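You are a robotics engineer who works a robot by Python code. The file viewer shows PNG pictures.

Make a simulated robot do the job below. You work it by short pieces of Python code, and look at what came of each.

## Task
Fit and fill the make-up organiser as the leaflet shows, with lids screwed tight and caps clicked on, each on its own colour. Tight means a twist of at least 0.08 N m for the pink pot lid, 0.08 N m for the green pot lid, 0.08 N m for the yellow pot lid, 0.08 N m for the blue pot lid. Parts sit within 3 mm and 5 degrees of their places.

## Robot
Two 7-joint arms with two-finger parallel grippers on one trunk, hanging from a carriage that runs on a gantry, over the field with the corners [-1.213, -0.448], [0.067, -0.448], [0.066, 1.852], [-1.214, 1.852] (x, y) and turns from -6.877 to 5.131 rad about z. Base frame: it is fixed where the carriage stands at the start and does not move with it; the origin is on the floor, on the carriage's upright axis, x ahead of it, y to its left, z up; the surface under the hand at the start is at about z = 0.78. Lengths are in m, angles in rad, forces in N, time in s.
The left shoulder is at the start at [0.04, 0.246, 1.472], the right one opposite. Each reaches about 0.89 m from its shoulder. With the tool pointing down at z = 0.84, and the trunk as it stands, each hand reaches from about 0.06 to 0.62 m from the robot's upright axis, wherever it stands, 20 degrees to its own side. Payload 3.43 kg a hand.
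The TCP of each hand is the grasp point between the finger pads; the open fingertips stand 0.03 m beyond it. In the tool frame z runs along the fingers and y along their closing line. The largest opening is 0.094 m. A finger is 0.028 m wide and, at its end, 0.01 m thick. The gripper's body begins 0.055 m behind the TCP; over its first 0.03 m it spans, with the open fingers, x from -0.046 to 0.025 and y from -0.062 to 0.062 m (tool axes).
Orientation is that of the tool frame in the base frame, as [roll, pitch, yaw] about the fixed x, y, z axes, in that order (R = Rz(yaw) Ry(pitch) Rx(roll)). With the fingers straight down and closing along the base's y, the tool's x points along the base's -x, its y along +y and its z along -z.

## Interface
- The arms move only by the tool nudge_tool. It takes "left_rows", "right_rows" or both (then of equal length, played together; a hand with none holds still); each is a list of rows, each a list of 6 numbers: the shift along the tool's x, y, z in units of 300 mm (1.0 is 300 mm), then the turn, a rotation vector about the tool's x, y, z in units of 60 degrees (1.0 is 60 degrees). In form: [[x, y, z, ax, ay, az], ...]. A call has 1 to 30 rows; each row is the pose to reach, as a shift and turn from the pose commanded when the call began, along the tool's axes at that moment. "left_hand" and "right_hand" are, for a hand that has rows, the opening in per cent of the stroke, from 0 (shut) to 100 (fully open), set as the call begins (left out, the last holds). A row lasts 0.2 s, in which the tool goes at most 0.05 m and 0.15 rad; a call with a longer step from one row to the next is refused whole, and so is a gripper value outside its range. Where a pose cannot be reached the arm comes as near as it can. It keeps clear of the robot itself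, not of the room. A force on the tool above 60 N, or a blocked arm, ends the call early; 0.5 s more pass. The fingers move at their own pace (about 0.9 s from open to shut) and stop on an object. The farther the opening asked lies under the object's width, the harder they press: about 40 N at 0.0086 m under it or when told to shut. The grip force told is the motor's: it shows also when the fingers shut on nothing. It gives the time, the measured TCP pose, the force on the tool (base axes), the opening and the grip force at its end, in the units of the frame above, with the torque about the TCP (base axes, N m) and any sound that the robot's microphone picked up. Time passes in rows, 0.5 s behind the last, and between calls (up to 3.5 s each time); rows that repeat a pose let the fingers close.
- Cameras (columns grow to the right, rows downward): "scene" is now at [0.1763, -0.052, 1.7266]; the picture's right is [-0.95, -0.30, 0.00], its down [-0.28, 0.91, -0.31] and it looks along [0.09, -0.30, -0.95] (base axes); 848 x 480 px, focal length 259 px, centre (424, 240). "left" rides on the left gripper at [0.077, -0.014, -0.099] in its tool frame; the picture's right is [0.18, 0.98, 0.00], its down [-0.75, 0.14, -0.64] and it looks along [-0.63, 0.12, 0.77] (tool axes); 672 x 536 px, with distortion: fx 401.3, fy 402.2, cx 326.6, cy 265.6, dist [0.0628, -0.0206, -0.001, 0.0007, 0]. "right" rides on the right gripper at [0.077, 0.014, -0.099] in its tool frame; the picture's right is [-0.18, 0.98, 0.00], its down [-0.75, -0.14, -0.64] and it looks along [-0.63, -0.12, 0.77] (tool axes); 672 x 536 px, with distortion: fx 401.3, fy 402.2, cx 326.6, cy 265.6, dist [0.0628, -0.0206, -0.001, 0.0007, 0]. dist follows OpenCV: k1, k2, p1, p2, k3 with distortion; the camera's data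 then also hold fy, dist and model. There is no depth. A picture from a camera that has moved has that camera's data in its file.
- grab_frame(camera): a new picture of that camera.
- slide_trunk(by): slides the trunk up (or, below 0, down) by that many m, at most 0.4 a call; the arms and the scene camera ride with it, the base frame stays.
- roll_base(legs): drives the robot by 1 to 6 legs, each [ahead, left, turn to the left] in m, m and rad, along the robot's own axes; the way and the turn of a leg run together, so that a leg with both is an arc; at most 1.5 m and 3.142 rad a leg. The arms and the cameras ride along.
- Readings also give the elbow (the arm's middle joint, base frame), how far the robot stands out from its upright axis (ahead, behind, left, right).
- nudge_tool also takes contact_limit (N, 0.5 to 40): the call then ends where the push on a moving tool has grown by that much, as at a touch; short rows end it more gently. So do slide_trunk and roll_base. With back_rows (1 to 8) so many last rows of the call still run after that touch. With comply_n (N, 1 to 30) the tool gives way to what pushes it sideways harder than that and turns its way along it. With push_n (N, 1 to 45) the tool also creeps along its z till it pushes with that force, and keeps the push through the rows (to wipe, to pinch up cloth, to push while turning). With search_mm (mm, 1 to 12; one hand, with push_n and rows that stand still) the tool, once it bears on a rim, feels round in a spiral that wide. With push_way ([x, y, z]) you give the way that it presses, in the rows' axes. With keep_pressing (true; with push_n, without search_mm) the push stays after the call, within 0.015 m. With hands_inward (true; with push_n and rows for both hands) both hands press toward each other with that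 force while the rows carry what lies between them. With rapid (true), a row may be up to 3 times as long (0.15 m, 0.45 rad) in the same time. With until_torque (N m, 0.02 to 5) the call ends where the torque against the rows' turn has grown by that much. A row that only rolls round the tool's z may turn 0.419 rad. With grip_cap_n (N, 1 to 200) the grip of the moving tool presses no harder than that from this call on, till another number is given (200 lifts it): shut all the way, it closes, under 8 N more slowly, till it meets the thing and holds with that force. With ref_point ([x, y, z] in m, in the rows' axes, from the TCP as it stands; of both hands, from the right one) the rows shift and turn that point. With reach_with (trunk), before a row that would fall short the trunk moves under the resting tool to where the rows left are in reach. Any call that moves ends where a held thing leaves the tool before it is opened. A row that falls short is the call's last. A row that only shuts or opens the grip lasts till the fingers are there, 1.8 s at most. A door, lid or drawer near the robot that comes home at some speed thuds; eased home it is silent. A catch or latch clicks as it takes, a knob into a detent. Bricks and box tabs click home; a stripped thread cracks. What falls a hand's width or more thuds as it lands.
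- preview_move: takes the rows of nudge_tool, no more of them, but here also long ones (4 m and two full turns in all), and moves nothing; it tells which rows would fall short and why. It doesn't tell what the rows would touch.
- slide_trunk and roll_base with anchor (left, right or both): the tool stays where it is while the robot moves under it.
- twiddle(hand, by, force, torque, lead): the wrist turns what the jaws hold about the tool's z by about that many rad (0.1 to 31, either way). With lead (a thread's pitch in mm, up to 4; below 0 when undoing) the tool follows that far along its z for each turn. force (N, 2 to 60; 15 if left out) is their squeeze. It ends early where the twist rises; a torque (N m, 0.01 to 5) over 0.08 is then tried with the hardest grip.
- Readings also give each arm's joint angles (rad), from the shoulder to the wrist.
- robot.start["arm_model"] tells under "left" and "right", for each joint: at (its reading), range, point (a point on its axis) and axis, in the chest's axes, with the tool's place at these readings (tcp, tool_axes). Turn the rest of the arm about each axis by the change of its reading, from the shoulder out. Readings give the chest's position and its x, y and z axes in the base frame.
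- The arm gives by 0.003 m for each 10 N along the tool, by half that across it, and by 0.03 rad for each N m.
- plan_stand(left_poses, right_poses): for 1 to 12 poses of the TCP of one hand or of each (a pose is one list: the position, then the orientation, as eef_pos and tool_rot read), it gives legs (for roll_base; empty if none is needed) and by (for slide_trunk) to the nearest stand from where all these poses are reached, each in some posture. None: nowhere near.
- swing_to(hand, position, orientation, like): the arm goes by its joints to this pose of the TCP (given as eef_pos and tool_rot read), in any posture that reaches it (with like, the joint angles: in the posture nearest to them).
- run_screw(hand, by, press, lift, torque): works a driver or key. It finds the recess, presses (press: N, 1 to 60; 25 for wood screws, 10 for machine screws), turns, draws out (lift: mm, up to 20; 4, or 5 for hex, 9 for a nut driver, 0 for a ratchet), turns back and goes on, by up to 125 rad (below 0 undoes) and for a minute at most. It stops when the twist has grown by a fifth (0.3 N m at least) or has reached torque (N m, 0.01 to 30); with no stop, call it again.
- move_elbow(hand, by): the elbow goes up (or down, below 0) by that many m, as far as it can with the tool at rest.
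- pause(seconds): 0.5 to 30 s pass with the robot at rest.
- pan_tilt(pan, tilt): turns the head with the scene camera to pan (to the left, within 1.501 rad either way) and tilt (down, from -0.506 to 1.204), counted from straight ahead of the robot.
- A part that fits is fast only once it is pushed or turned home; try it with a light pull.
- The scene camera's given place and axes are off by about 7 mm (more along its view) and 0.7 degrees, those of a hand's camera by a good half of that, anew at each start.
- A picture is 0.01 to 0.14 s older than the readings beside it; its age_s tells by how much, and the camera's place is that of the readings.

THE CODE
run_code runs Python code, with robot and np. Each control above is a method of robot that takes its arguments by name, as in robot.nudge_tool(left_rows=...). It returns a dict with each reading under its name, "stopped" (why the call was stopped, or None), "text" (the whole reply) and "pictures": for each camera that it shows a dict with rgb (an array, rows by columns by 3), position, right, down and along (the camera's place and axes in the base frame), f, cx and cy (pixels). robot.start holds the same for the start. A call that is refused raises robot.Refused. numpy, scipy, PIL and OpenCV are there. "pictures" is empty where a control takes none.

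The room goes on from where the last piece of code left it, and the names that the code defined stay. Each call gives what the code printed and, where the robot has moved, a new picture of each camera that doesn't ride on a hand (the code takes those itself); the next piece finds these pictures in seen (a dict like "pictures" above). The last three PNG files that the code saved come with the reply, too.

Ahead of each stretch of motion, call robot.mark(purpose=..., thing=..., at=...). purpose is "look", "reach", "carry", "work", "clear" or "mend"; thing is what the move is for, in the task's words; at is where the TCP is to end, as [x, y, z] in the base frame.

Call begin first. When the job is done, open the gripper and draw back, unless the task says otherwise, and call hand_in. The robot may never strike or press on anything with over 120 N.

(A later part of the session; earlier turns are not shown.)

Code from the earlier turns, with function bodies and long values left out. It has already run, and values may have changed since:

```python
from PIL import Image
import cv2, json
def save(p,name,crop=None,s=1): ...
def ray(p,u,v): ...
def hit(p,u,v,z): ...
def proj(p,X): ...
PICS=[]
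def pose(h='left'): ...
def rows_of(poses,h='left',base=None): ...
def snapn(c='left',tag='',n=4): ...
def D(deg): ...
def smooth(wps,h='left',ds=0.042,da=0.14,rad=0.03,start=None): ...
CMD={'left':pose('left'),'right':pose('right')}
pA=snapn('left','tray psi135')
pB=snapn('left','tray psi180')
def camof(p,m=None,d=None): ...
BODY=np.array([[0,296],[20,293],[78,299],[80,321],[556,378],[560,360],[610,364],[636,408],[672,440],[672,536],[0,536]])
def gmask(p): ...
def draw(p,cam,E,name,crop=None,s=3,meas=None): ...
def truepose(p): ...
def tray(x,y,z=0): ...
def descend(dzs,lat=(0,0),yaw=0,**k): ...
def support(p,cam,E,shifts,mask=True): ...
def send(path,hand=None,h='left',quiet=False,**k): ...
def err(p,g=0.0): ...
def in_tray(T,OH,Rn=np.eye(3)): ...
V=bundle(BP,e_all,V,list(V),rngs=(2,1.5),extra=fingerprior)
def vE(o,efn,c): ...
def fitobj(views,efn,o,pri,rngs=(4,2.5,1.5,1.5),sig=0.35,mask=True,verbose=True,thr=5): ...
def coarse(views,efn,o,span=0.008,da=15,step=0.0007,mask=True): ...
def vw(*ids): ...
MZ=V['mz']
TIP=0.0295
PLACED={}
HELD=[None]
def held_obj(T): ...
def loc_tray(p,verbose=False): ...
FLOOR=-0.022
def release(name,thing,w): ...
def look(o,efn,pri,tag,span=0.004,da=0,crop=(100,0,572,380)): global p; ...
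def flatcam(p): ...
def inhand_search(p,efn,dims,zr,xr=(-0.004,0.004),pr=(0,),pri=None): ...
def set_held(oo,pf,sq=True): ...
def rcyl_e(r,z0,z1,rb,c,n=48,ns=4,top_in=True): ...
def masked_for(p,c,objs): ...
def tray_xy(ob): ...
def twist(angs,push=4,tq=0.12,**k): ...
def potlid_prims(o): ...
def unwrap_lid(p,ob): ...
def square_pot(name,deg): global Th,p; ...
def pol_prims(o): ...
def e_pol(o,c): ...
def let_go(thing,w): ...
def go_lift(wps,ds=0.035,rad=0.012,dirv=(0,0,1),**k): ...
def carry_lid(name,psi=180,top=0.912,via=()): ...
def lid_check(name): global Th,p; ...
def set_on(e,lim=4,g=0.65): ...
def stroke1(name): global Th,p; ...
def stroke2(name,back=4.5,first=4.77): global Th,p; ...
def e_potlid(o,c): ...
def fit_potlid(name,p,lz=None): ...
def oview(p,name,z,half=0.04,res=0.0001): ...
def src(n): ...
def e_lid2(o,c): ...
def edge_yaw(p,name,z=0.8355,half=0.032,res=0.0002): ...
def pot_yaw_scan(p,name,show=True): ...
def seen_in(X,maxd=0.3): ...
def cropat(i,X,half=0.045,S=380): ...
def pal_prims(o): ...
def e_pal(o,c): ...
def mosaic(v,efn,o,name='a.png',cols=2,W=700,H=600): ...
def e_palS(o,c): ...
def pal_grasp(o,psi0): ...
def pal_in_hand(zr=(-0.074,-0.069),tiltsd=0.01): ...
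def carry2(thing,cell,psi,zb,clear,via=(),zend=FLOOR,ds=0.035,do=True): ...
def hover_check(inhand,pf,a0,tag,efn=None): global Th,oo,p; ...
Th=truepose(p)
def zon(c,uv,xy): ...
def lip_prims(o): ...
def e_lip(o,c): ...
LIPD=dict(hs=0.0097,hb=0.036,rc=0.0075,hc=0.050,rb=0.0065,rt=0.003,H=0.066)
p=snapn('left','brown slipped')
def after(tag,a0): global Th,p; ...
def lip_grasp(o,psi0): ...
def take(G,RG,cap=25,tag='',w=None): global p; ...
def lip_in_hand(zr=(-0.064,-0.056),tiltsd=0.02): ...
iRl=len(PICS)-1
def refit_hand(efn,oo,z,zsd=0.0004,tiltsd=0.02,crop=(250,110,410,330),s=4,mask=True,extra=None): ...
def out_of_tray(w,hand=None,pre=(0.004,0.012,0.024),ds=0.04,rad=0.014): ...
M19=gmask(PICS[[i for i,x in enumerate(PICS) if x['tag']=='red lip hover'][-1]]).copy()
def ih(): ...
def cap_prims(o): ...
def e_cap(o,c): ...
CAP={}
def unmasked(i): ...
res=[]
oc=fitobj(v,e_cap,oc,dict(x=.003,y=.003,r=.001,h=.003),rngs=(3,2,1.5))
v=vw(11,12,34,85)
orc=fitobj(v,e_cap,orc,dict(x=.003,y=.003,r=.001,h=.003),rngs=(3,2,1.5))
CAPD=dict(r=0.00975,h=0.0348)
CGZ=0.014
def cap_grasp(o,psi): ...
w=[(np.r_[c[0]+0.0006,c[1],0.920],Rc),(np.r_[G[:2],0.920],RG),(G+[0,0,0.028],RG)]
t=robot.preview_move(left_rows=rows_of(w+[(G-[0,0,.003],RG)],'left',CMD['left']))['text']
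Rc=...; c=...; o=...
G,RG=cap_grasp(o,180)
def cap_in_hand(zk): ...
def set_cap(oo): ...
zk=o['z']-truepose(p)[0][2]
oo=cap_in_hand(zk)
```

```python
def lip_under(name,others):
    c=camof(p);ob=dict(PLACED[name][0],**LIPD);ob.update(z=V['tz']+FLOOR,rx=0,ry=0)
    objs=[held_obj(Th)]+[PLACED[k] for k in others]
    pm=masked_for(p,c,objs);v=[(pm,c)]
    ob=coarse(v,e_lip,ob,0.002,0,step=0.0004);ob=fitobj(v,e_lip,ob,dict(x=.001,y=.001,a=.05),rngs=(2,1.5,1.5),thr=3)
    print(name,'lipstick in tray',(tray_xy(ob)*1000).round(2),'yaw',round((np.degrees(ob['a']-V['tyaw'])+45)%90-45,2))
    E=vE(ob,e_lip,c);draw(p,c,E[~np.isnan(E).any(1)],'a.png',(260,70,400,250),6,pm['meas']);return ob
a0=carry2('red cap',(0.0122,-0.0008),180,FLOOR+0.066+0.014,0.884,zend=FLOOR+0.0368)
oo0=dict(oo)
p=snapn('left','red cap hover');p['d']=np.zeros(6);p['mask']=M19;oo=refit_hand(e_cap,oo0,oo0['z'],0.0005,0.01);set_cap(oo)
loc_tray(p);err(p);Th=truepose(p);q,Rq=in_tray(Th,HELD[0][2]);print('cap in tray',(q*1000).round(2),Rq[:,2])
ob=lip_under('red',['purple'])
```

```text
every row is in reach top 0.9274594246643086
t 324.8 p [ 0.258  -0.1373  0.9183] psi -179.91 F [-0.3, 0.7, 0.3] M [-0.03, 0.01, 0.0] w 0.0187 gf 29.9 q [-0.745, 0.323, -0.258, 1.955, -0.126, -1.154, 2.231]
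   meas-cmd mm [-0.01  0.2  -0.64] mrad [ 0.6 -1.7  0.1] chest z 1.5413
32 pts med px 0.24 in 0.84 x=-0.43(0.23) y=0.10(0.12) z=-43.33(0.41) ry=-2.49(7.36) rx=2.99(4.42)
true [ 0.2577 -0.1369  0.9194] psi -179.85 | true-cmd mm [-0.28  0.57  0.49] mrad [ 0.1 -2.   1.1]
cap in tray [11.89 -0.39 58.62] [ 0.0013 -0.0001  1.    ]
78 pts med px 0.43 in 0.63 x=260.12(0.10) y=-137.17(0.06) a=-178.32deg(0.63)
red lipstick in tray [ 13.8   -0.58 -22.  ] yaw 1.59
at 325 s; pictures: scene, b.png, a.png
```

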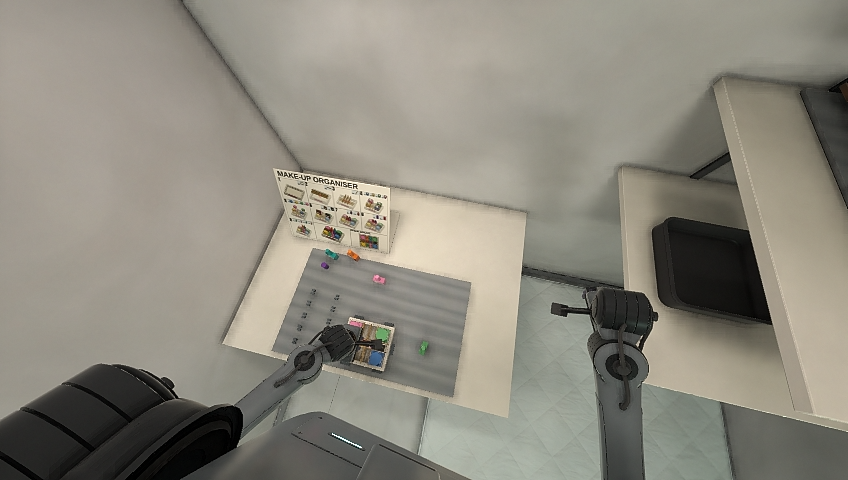

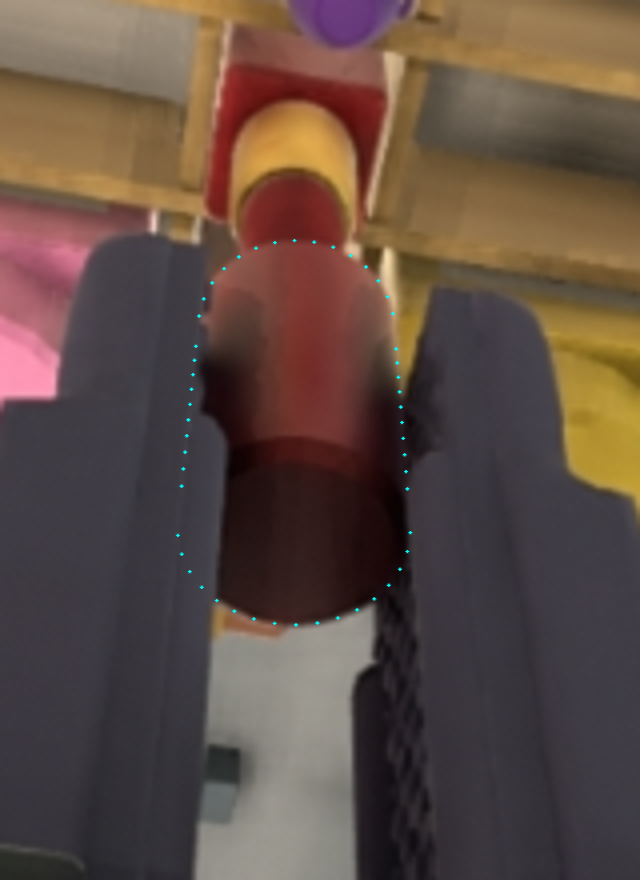

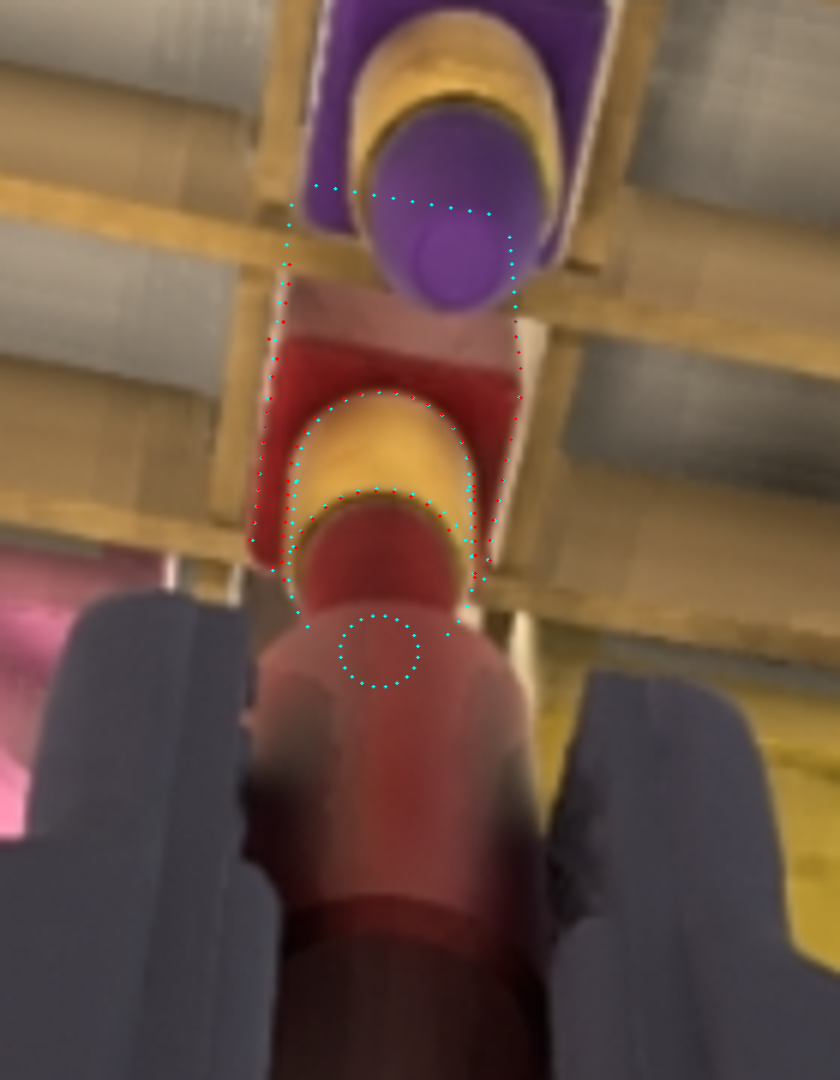

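```python
pH=p;c=camof(p);obR=ob
op=dict(PLACED['purple'][0],**LIPD);op.update(z=V['tz']+FLOOR);pm=masked_for(p,c,[held_obj(Th),PLACED['black']]);pm['mask'][:135]&=masked_for(dict(p,mask=np.zeros_like(M19)),c,[PLACED['black']])['mask'][:135]
op=fitobj([(pm,c)],e_lip,op,dict(x=.001,y=.001,a=.05),rngs=(3,2,1.5,1.5),thr=3);print((tray_xy(op)*1000).round(2))
op2=fitobj([(pm,c)],e_lip,op,dict(x=.001,y=.001,a=.05,z=.002,rc=.0004),rngs=(2,1.5,1.5),thr=3);print((tray_xy(op2)*1000).round(2))
E=vE(op2,e_lip,c);draw(p,c,E[~np.isnan(E).any(1)],'a.png',(280,30,400,150),8,pm['meas'])
p3=PICS[[i for i,x in enumerate(PICS) if x['tag']=='purple lip in 3'][-1]];c3=camof(p3)
print('red tip from the earlier view',[((hit(c3,308.5,323.5,z)-tray(0,0))*1000).round(1) for z in(0.8605,0.8615,0.8625,0.8635)])
print('red now for such heights',[(tray_xy(fitobj([(masked_for(p,c,[held_obj(Th),PLACED['purple']]),c)],e_lip,dict(obR,z=obR['z']+dz,x=obR['x']-0.45*dz),dict(x=.001,y=.001,a=.05),rngs=(1.5,),thr=3,verbose=False))*1000).round(1) for dz in(-.001,0,.001,.002)])
```

```text
103 pts med px 0.63 in 0.50 x=232.57(0.07) y=-137.06(0.06) a=-179.09deg(0.64)
[-13.75  -0.43 -22.  ]
104 pts med px 0.24 in 0.71 x=232.59(0.36) y=-137.01(0.10) a=-179.16deg(0.71) z=795.51(1.09) rc=7.33(0.07)
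[-13.73  -0.38 -21.97]
red tip from the earlier view [array([13. , -0.7, 43. ]), array([11.9, -0.9, 44. ]), array([10.7, -1. , 45. ]), array([ 9.6, -1.1, 46. ])]
red now for such heights [array([ 14.2,  -0.5, -23. ]), array([ 13.8,  -0.6, -22. ]), array([ 13.4,  -0.6, -21. ]), array([ 13. ,  -0.7, -20. ])]
at 325 s; pictures: a.png
```

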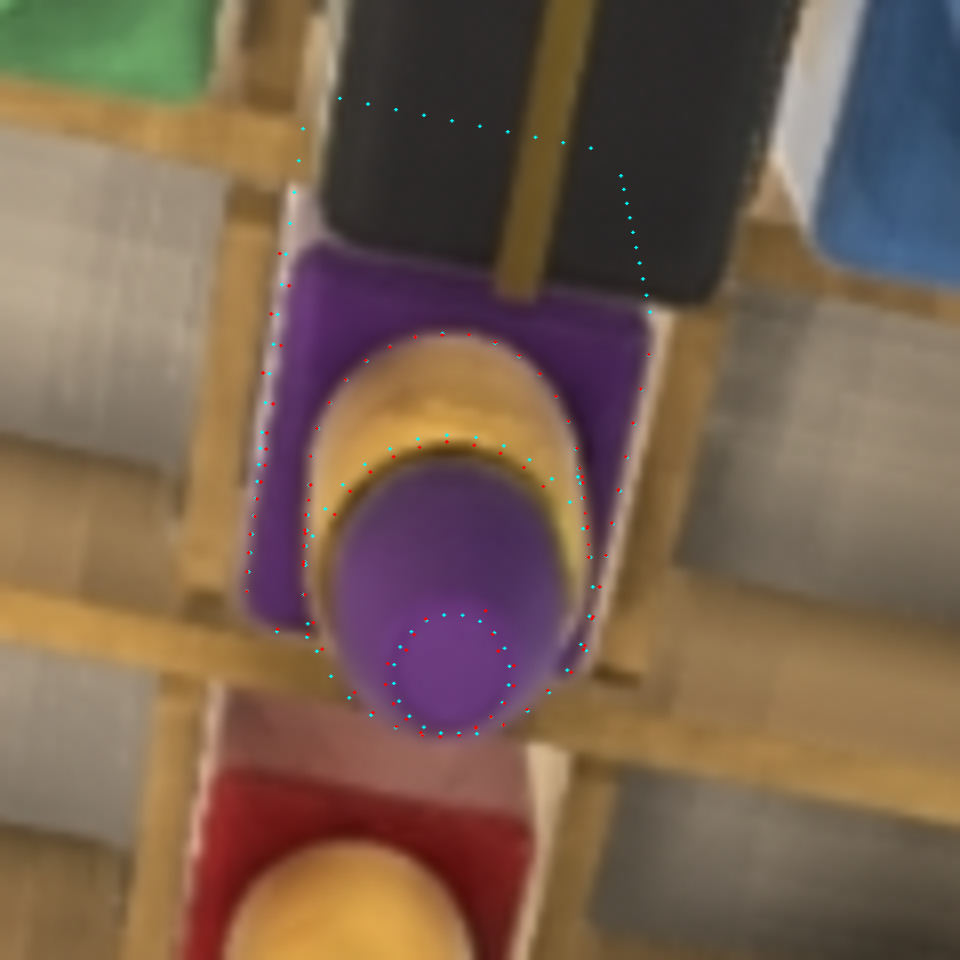

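```python
LIPD.update(rc=0.0073);p=pH
def cap_down(q,tgt,g=0.7,lim=4):
    e=(np.array(tgt)-q[:2])*g;z0=q[2]*1000;zs=[];z=z0
    while z>11.5:
        z-= 4.0 if z>43 else (1.4 if (z>29 or z<22) else 2.5);zs.append(z)
    print(e,len(zs));return descend([z0-x for x in zs],lat=tuple(e),contact_limit=lim)
r=cap_down(q,(0.0131,-0.0005))
def cap_state(tag):
    global p,Th,oo
    p=snapn('left',tag);p['d']=np.zeros(6);p['mask']=M19;oo=refit_hand(e_cap,oo0,oo0['z'],0.002,0.02);loc_tray(p);err(p);Th=truepose(p);q,Rq=in_tray(Th,HELD[0][2]);print('cap in tray',(q*1000).round(2),Rq[:,2]);save(p,'a.png',(150,40,520,340),3);return q
q=cap_state('red cap touch')
```

```text
[ 0.0008 -0.0001] 24
t 330.0 p [ 0.2575 -0.1374  0.876 ] psi 179.97 F [-0.9, 0.5, 1.6] M [0.02, 0.01, -0.02] w 0.0187 gf 30.3 q [-0.675, 0.316, -0.297, 1.794, -0.098, -1.059, 2.218]
   >> ['heard: snap', "stopped in row 23 (left hand): the force on the tool changed by as much as was asked; the commanded pose now lies on the row's line, as far along as the tool got"]
   meas-cmd mm [-1.35  0.18 -0.02] mrad [ 0.6 -1.7 -2.1] chest z 1.542
33 pts med px 0.19 in 0.79 x=-0.18(0.42) y=-0.08(0.15) z=-42.80(0.90) ry=4.63(14.03) rx=0.96(4.45)
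true [ 0.2582 -0.1373  0.8766] psi -179.91 | true-cmd mm [-0.67  0.3   0.61] mrad [-0.6 -2.1  0. ]
cap in tray [12.35 -0.76 15.81] [0.0011 0.0006 1.    ]
at 330 s; pictures: scene, b.png, a.png
```

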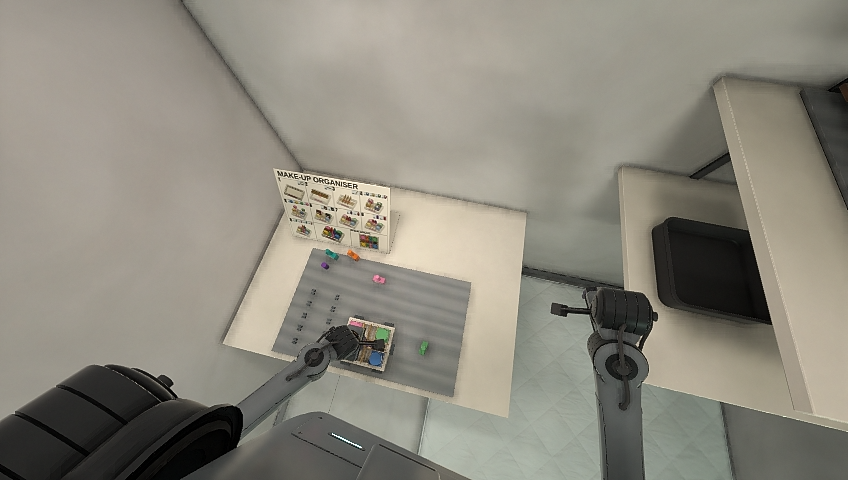

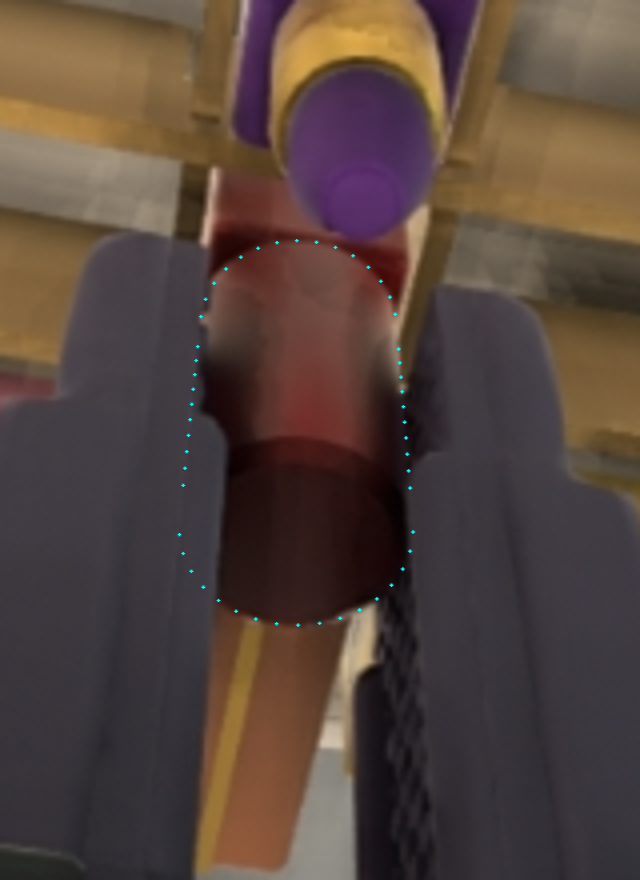

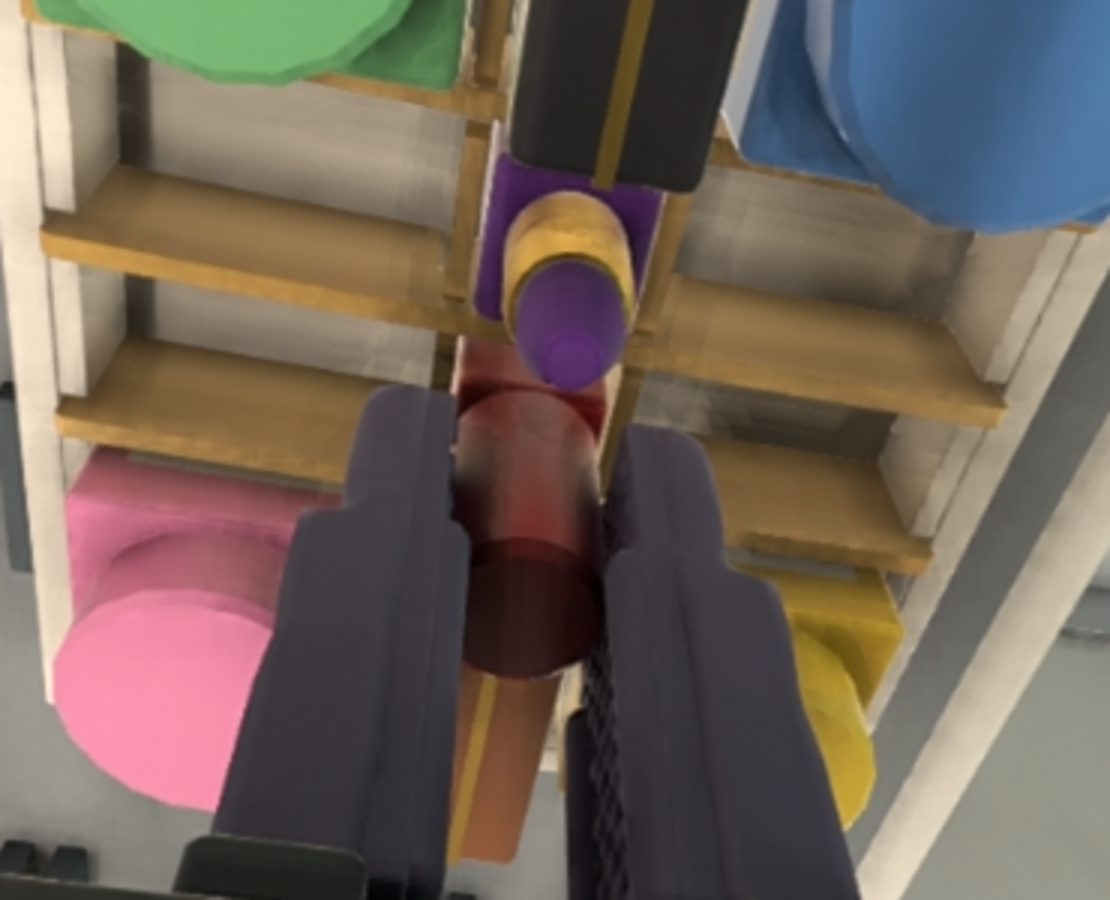

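```python
def press_and_pull(thing):
    global p,Th,pA,pB
    c,Rc=CMD['left'];robot.mark(purpose='work',thing=thing,at=c.tolist())
    r=send([(c,Rc)]*4,push_n=13);print('pressed by',(c[2]-pose()[0][2])*1000)
    pA=snapn('left',thing+' pressed');pA['mask']=M19;loc_tray(pA);err(pA)
    CMD['left']=(CMD['left'][0],CMD['left'][1]);c2,R2=CMD['left']
    zt=c[2]+0.005
    send([(np.r_[c[:2],c2[2]+(zt-c2[2])*f],Rc) for f in(0.25,0.6,1.0)])
    p=pB=snapn('left',thing+' pulled');p['mask']=M19;loc_tray(p);err(p);Th=truepose(p)
    Image.fromarray(np.hstack([cv2.resize(x['rgb'][110:250,260:400],(700,700),interpolation=cv2.INTER_CUBIC) for x in(pA,pB)])).save('a.png')
    print('cap in tray',[(in_tray(truepose(x),HELD[0][2])[0]*1000).round(2) for x in(pA,pB)])
press_and_pull('red cap')
```

```text
t 330.9 p [ 0.2574 -0.1379  0.8758] psi -179.91 F [0.0, 1.7, 12.7] M [0.11, -0.04, -0.01] w 0.0187 gf 30.4 q [-0.674, 0.312, -0.295, 1.792, -0.099, -1.063, 2.217]
   meas-cmd mm [0. 0. 0.] mrad [0. 0. 0.] chest z 1.542
pressed by 0.2167368573929851
true [ 0.2581 -0.1377  0.8764] psi -179.82 | true-cmd mm [0.74 0.18 0.59] mrad [0.4 0.1 1.5]
t 331.9 p [ 0.26   -0.1372  0.878 ] psi -179.79 F [-0.2, -0.1, -0.4] M [0.01, 0.02, 0.01] w 0.0187 gf 30.3 q [-0.682, 0.311, -0.281, 1.799, -0.11, -1.058, 2.217]
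   meas-cmd mm [ 1.15  0.38 -3.02] mrad [-0.6  0.3  2.1] chest z 1.5419
true [ 0.2601 -0.1372  0.8776] psi -179.74 | true-cmd mm [ 1.25  0.35 -3.37] mrad [-1.2  1.1  3.1]
cap in tray [array([12.29, -1.09, 15.58]), array([14.13, -0.74, 16.83])]
at 332 s; pictures: scene, a.png
```

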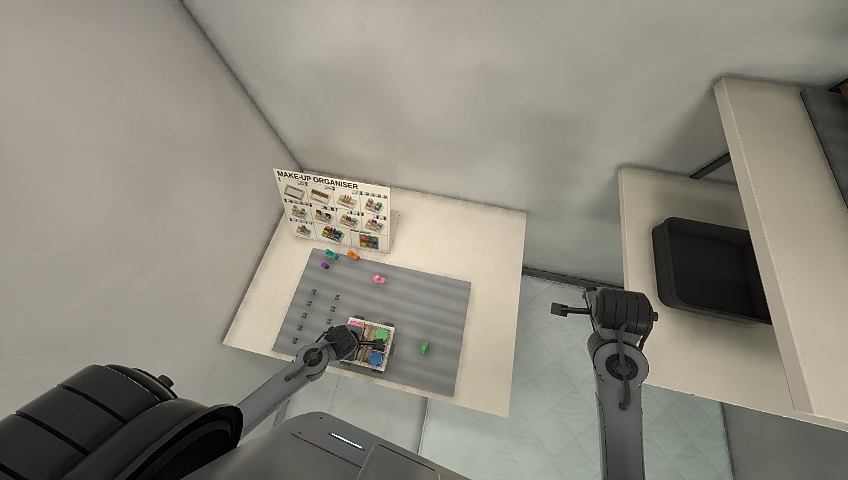

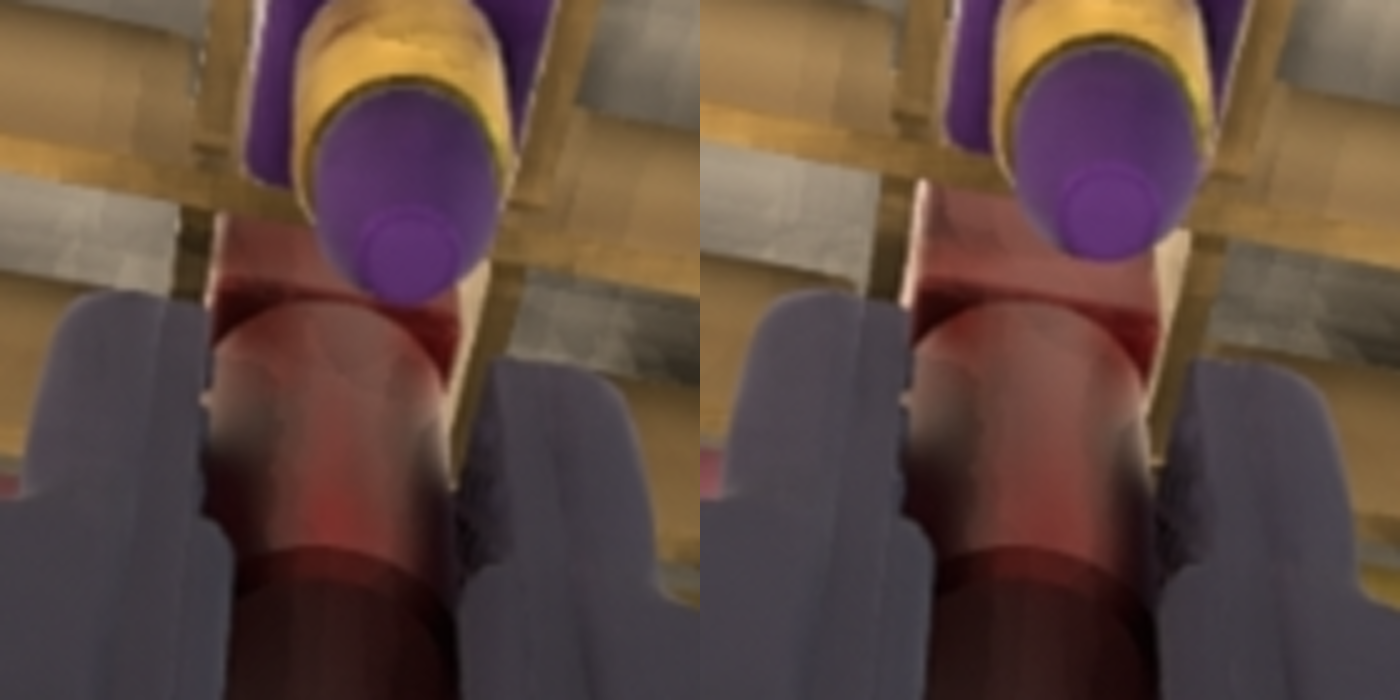

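```python
def prof_shift(pA,pB,cols,rows):
    out=[]
    for x in(pA,pB):
        im=cv2.GaussianBlur(x['rgb'].astype(np.float32),(0,0),0.6);pr=im[rows[0]:rows[1],cols[0]:cols[1]].mean(1);g=np.linalg.norm(np.gradient(pr,axis=0),axis=1);k=g[1:-1].argmax()+1
        out.append(rows[0]+k+0.5*(g[k-1]-g[k+1])/(g[k-1]-2*g[k]+g[k+1]))
    return np.round(out,2)
print(prof_shift(pA,pB,(306,311),(160,170)),prof_shift(pA,pB,(347,351),(168,178)))
cA=flatcam(pA);print('if left behind',proj(cA,np.array([[0.0093,0.007,-0.0435],[0.0093,0.007,-0.04475]])))
```

```text
[165.46 165.36] [172.05 171.91]
if left behind [[310.3333 166.0273]
 [310.4405 164.5365]]
at 332 s; pictures: none, as the robot has not moved
```

```python
def set_back(tgt,g=0.5,lim=3):
    q,Rq=in_tray(Th,HELD[0][2]);c,Rc=CMD['left'];CMD['left']=(np.r_[c[:2],(c[2]+Th[0][2])/2],Rc)
    e=(np.array(tgt)-q[:2])*g;n=int(((CMD['left'][0][2]-Th[0][2])*1000+q[2]*1000-15.5+3.5)/1.2)+1
    return descend(np.arange(1,n+1)*1.2,lat=tuple(e),contact_limit=lim)
r=set_back((0.0131,-0.0002));q=cap_state('red cap set')
```

```text
t 332.9 p [ 0.2601 -0.1358  0.8773] psi -179.79 F [0.2, 0.5, 0.1] M [0.02, 0.03, -0.04] w 0.0187 gf 29.8 q [-0.681, 0.311, -0.284, 1.796, -0.106, -1.054, 2.215]
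   >> ["stopped in row 3 (left hand): the force on the tool changed by as much as was asked; the commanded pose now lies on the row's line, as far along as the tool got"]
   meas-cmd mm [ 1.76  1.51 -0.03] mrad [-0.6  0.3  2.1] chest z 1.542
33 pts med px 0.17 in 0.76 x=-0.25(0.42) y=-0.09(0.15) z=-42.91(0.89) ry=3.61(13.89) rx=0.95(4.42)
true [ 0.2596 -0.1366  0.8766] psi -179.78 | true-cmd mm [ 1.22  0.69 -0.71] mrad [-0.7  1.2  2.4]
cap in tray [13.58 -0.11 15.8 ] [0.0045 0.0007 1.    ]
at 333 s; pictures: scene, b.png, a.png
```

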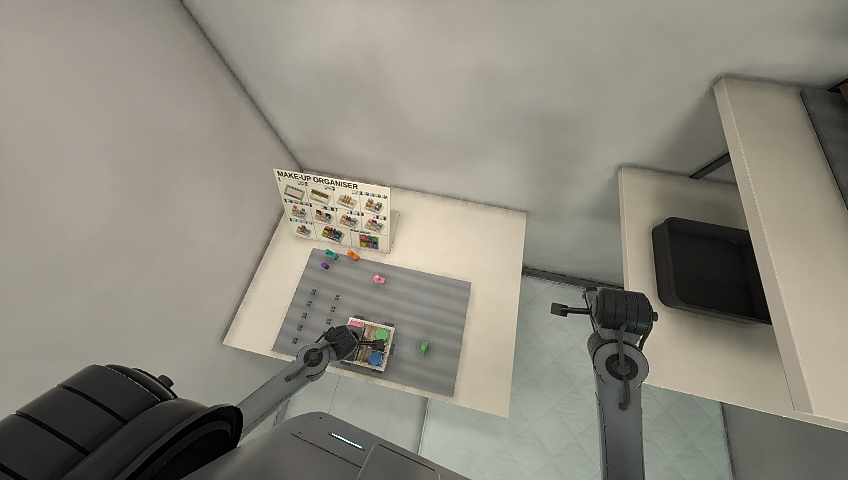

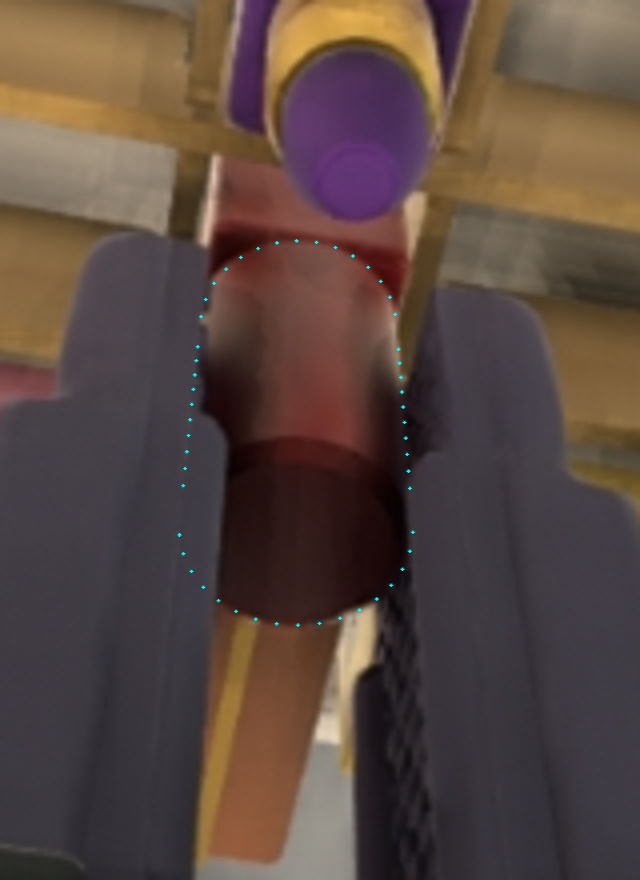

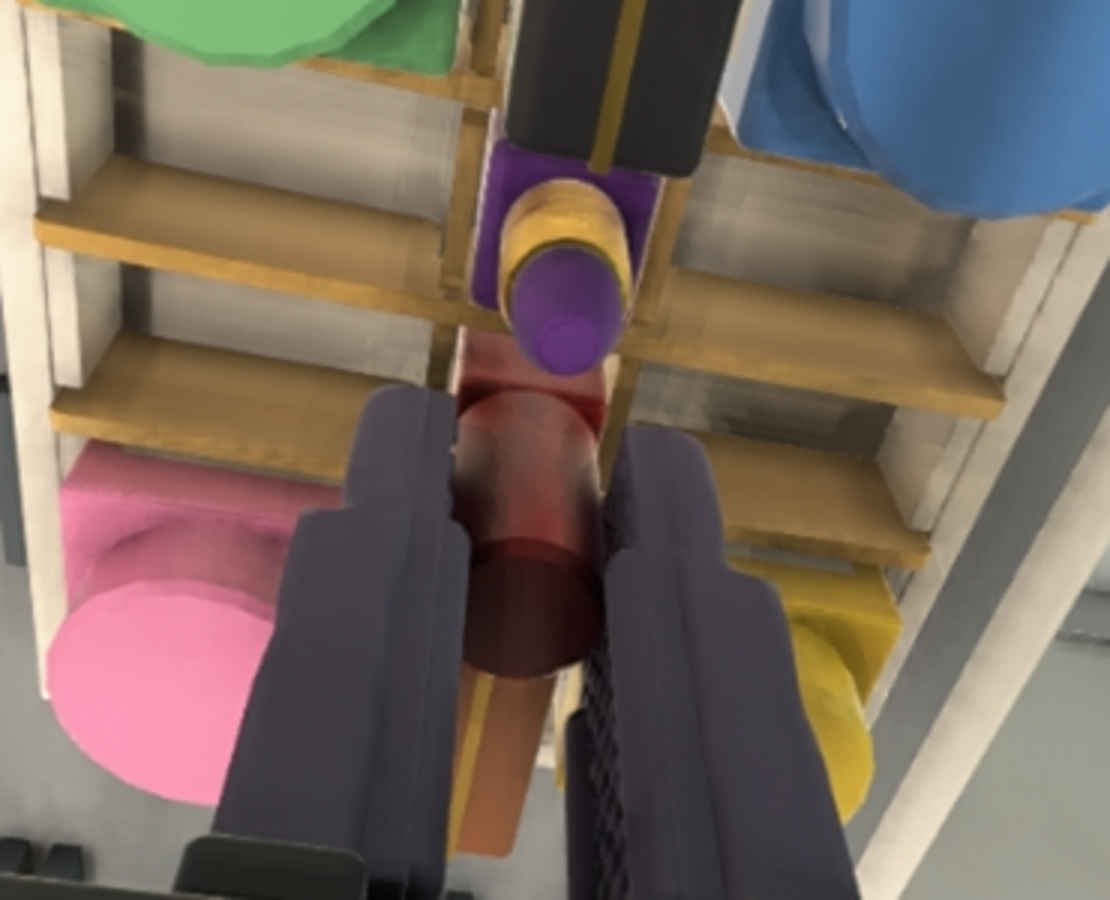

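```python
x=PICS[[i for i,x in enumerate(PICS) if x['tag']=='at red cap'][-1]];cf=flatcam(x)
def on_plane(c,uv,ax,val):
    r=ray(c,*uv);t=(val-c['position'][ax])/r[ax];return c['position']+t*r
for nm,(u,v) in [('tip outer',(462,505)),('low outer',(431,615)),('step outer',(380,622)),('mid outer',(350,735)),('top outer',(268,940)),('R tip',(895,565)),('R low',(935,692)),('R step',(985,712)),('R mid',(1020,835)),('R top',(1098,1040))]:
    uv=(u/3+100,v/3);print(nm,(on_plane(cf,uv,0,0.014)*1000).round(1))
for nm,(u,v) in [('R pad near tip',(829,556)),('R pad far tip',(777,740)),('R pad step near',(828,685)),('R far step',(772,850))]:
    uv=(u/3+100,v/3);print(nm,(on_plane(cf,uv,1,-0.016)*1000).round(1))
x=PICS[97];cf=flatcam(x)
for nm,(u,v) in [('R pad near tip',(917,569)),('R pad far tip',(855,748)),('R pad step near',(925,705)),('R far step',(863,858))]:
    uv=(u/3+100,v/3);print(nm,(on_plane(cf,uv,1,-0.0268)*1000).round(1))
```

```text
tip outer [ 14.   26.1 -25.1]
low outer [14.  25.9 -2.1]
step outer [14.  30.3  0.5]
mid outer [14.  29.5 18. ]
top outer [14.  30.1 41.4]
R tip [ 14.  -24.3 -28.4]
R low [ 14.  -25.   -2.6]
R step [ 14.  -29.9  -0.3]
R mid [ 14.  -29.4  18.3]
R top [ 14.  -30.3  41. ]
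R pad near tip [ 14.6 -16.  -26.7]
R pad far tip [-11.5 -16.  -25.3]
R pad step near [  8.3 -16.   -9.6]
R far step [-17.7 -16.  -11. ]
R pad near tip [ 14.4 -26.8 -27.6]
R pad far tip [-12.2 -26.8 -27. ]
R pad step near [  8.3 -26.8  -8.7]
R far step [-15.6 -26.8  -9.4]
at 333 s; pictures: none, as the robot has not moved
```

```python
def capped_prims(o): return [('b',o['hs'],o['hs'],0,o['hb']),('c',0.00975,o['hb']-.002,o['hb']+0.0355)]
def record_capped(name):
    lo=held_obj(Th)[0];ob=dict(PLACED[name][0]);ob.update(x=lo['x'],y=lo['y'],z=V['tz']+FLOOR);PLACED[name]=(ob,capped_prims)
o=CAP['purple'];G,RG=cap_grasp(o,180);c,Rc=CMD['left']
w=[(np.r_[c[:2],0.922],Rc),(np.r_[G[:2],0.922],RG),(G+[0,0,0.028],RG)]
t=robot.preview_move(left_rows=rows_of(w+[(G-[0,0,.003],RG)],'left',CMD['left']))['text'];print(t)
if t.startswith('every'):
    record_capped('red');let_go('red cap',0.031)
    robot.mark(purpose='reach',thing='purple cap',at=G.tolist())
    out_of_tray(w,pre=(0.005,0.015))
    p=snapn('left','at purple cap');p['d']=np.zeros(6);err(p,0.25);p['mask']=gmask(PICS[[i for i,x in enumerate(PICS) if x['tag']=='at red cap'][-1]]);v=[(p,camof(p))]
    o=fitobj(v,e_cap,coarse(v,e_cap,o,0.003,0),dict(x=.002,y=.002,z=.0005),rngs=(4,3,2,1.5));draw(p,camof(p),vE(o,e_cap,camof(p)),'a.png',(100,0,572,380),3)
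```

```text
every row is in reach
t 337.0 p [ 0.493  -0.3703  0.8578] psi -179.79 F [-0.3, 0.3, -0.4] M [0.0, -0.03, 0.01] w 0.0305 gf 0.1 q [-0.037, 0.319, 0.391, 1.061, -0.667, -1.054, 1.908]
   meas-cmd mm [ 1.18  1.14 -0.75] mrad [0.6 1.  3.6] chest z 1.5421
true [ 0.4935 -0.37    0.8578] psi -179.76 | true-cmd mm [ 1.7   1.45 -0.7 ] mrad [0.6 2.  4.1]
51 pts med px 0.46 in 0.69 x=489.73(0.22) y=-370.96(0.09) z=786.99(0.40)
at 337 s; pictures: scene, a.png
```

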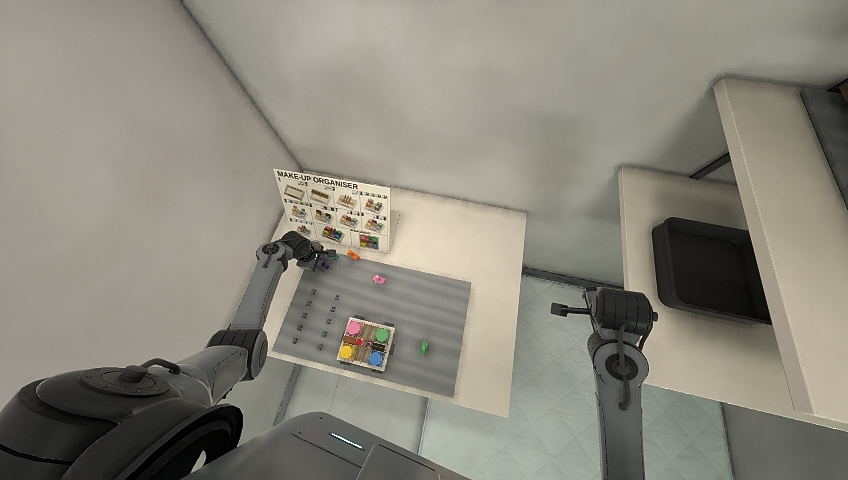

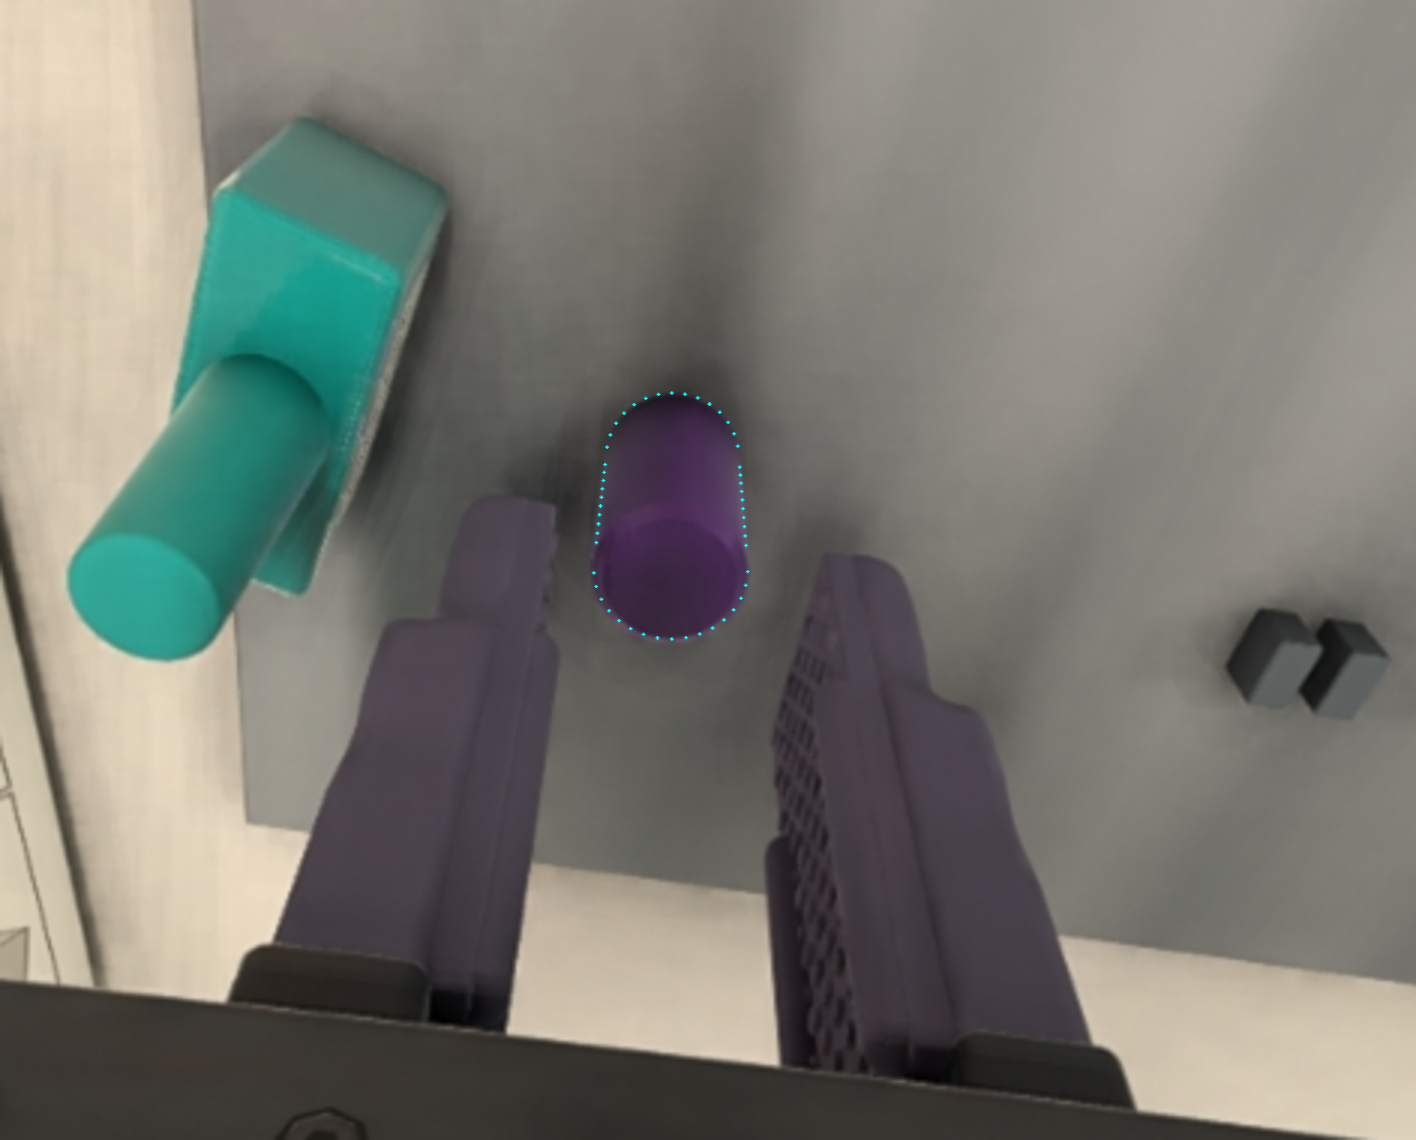

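```python
iPc=len(PICS)-1;CAP['purple']=o;G,RG=cap_grasp(o,180);G=G-RG[:,0]*0.0025;take(G,RG,cap=32,tag='purple cap');p['mask']=M19
zk=o['z']-truepose(p)[0][2];print(zk);oo=cap_in_hand(zk);set_cap(oo);oo0=dict(oo)
```

```text
t 338.9 p [ 0.492  -0.3722  0.8304] psi 179.62 F [-0.2, -0.5, -0.4] M [-0.03, 0.0, 0.0] w 0.0189 gf 30.6 q [0.012, 0.337, 0.323, 0.92, -0.576, -0.963, 1.845]
   meas-cmd mm [ 0.66 -0.44 -0.61] mrad [-0.4  2.5 -5.6] chest z 1.542
-0.04359101196339543
31 pts med px 0.33 in 0.87 x=1.12(0.26) y=-0.17(0.12) z=-44.33(0.42) ry=-1.98(7.45)
31 pts med px 0.29 in 0.90 x=1.58(0.24) y=-0.02(0.12) z=-43.54(0.41) ry=1.36(7.37) rx=2.44(4.48)
at 339 s; pictures: scene, b.png
```

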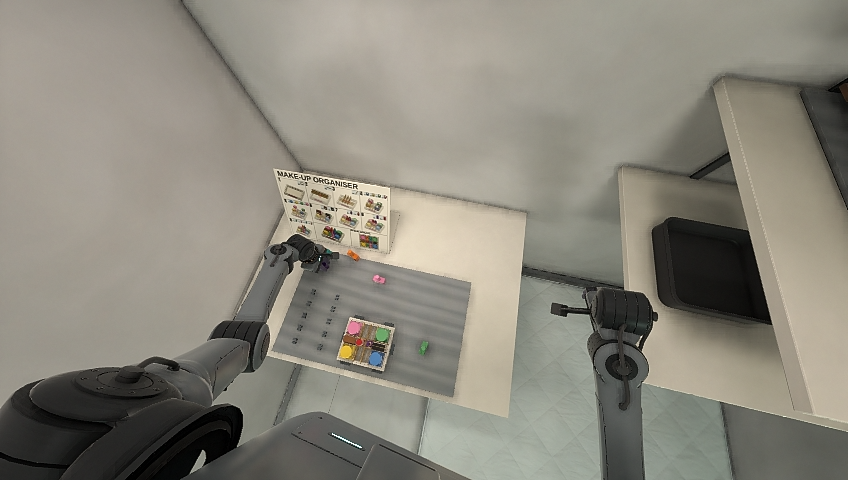

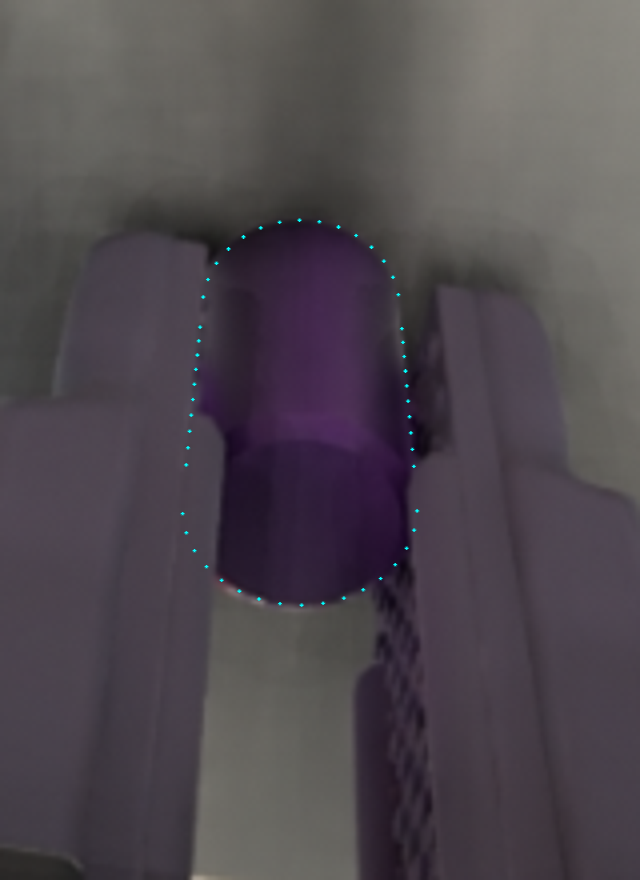

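```python
a0=carry2('purple cap',(-0.0138,-0.0005),180,FLOOR+0.066+0.014,0.886,zend=FLOOR+0.0368)
p=snapn('left','purple cap hover');p['d']=np.zeros(6);p['mask']=M19;oo=refit_hand(e_cap,oo0,oo0['z'],0.0005,0.01);set_cap(oo)
loc_tray(p);err(p);Th=truepose(p);q,Rq=in_tray(Th,HELD[0][2]);print('cap in tray',(q*1000).round(2),Rq[:,2])
ob=lip_under('purple',['black'])
```

```text
every row is in reach top 0.9295372287445083
t 342.8 p [ 0.2343 -0.1356  0.9168] psi -179.91 F [0.0, 0.3, -0.5] M [-0.02, 0.0, 0.05] w 0.0188 gf 30.4 q [-0.691, 0.375, -0.377, 1.939, -0.08, -1.161, 2.307]
   meas-cmd mm [ 0.13  1.54 -2.22] mrad [-3.6  6.6  0.1] chest z 1.5422
30 pts med px 0.28 in 0.80 x=1.69(0.25) y=-0.02(0.13) z=-43.42(0.42) ry=0.51(7.34) rx=3.69(4.42)
true [ 0.2344 -0.1361  0.9175] psi -179.77 | true-cmd mm [ 0.25  1.07 -1.5 ] mrad [-2.9  5.2  2.5]
cap in tray [-13.88   0.44  56.63] [0.006  0.0029 1.    ]
61 pts med px 0.29 in 0.82 x=232.12(0.12) y=-137.07(0.06) a=-178.76deg(0.76)
purple lipstick in tray [-14.2   -0.44 -22.  ] yaw 1.15
at 343 s; pictures: scene, b.png, a.png
```

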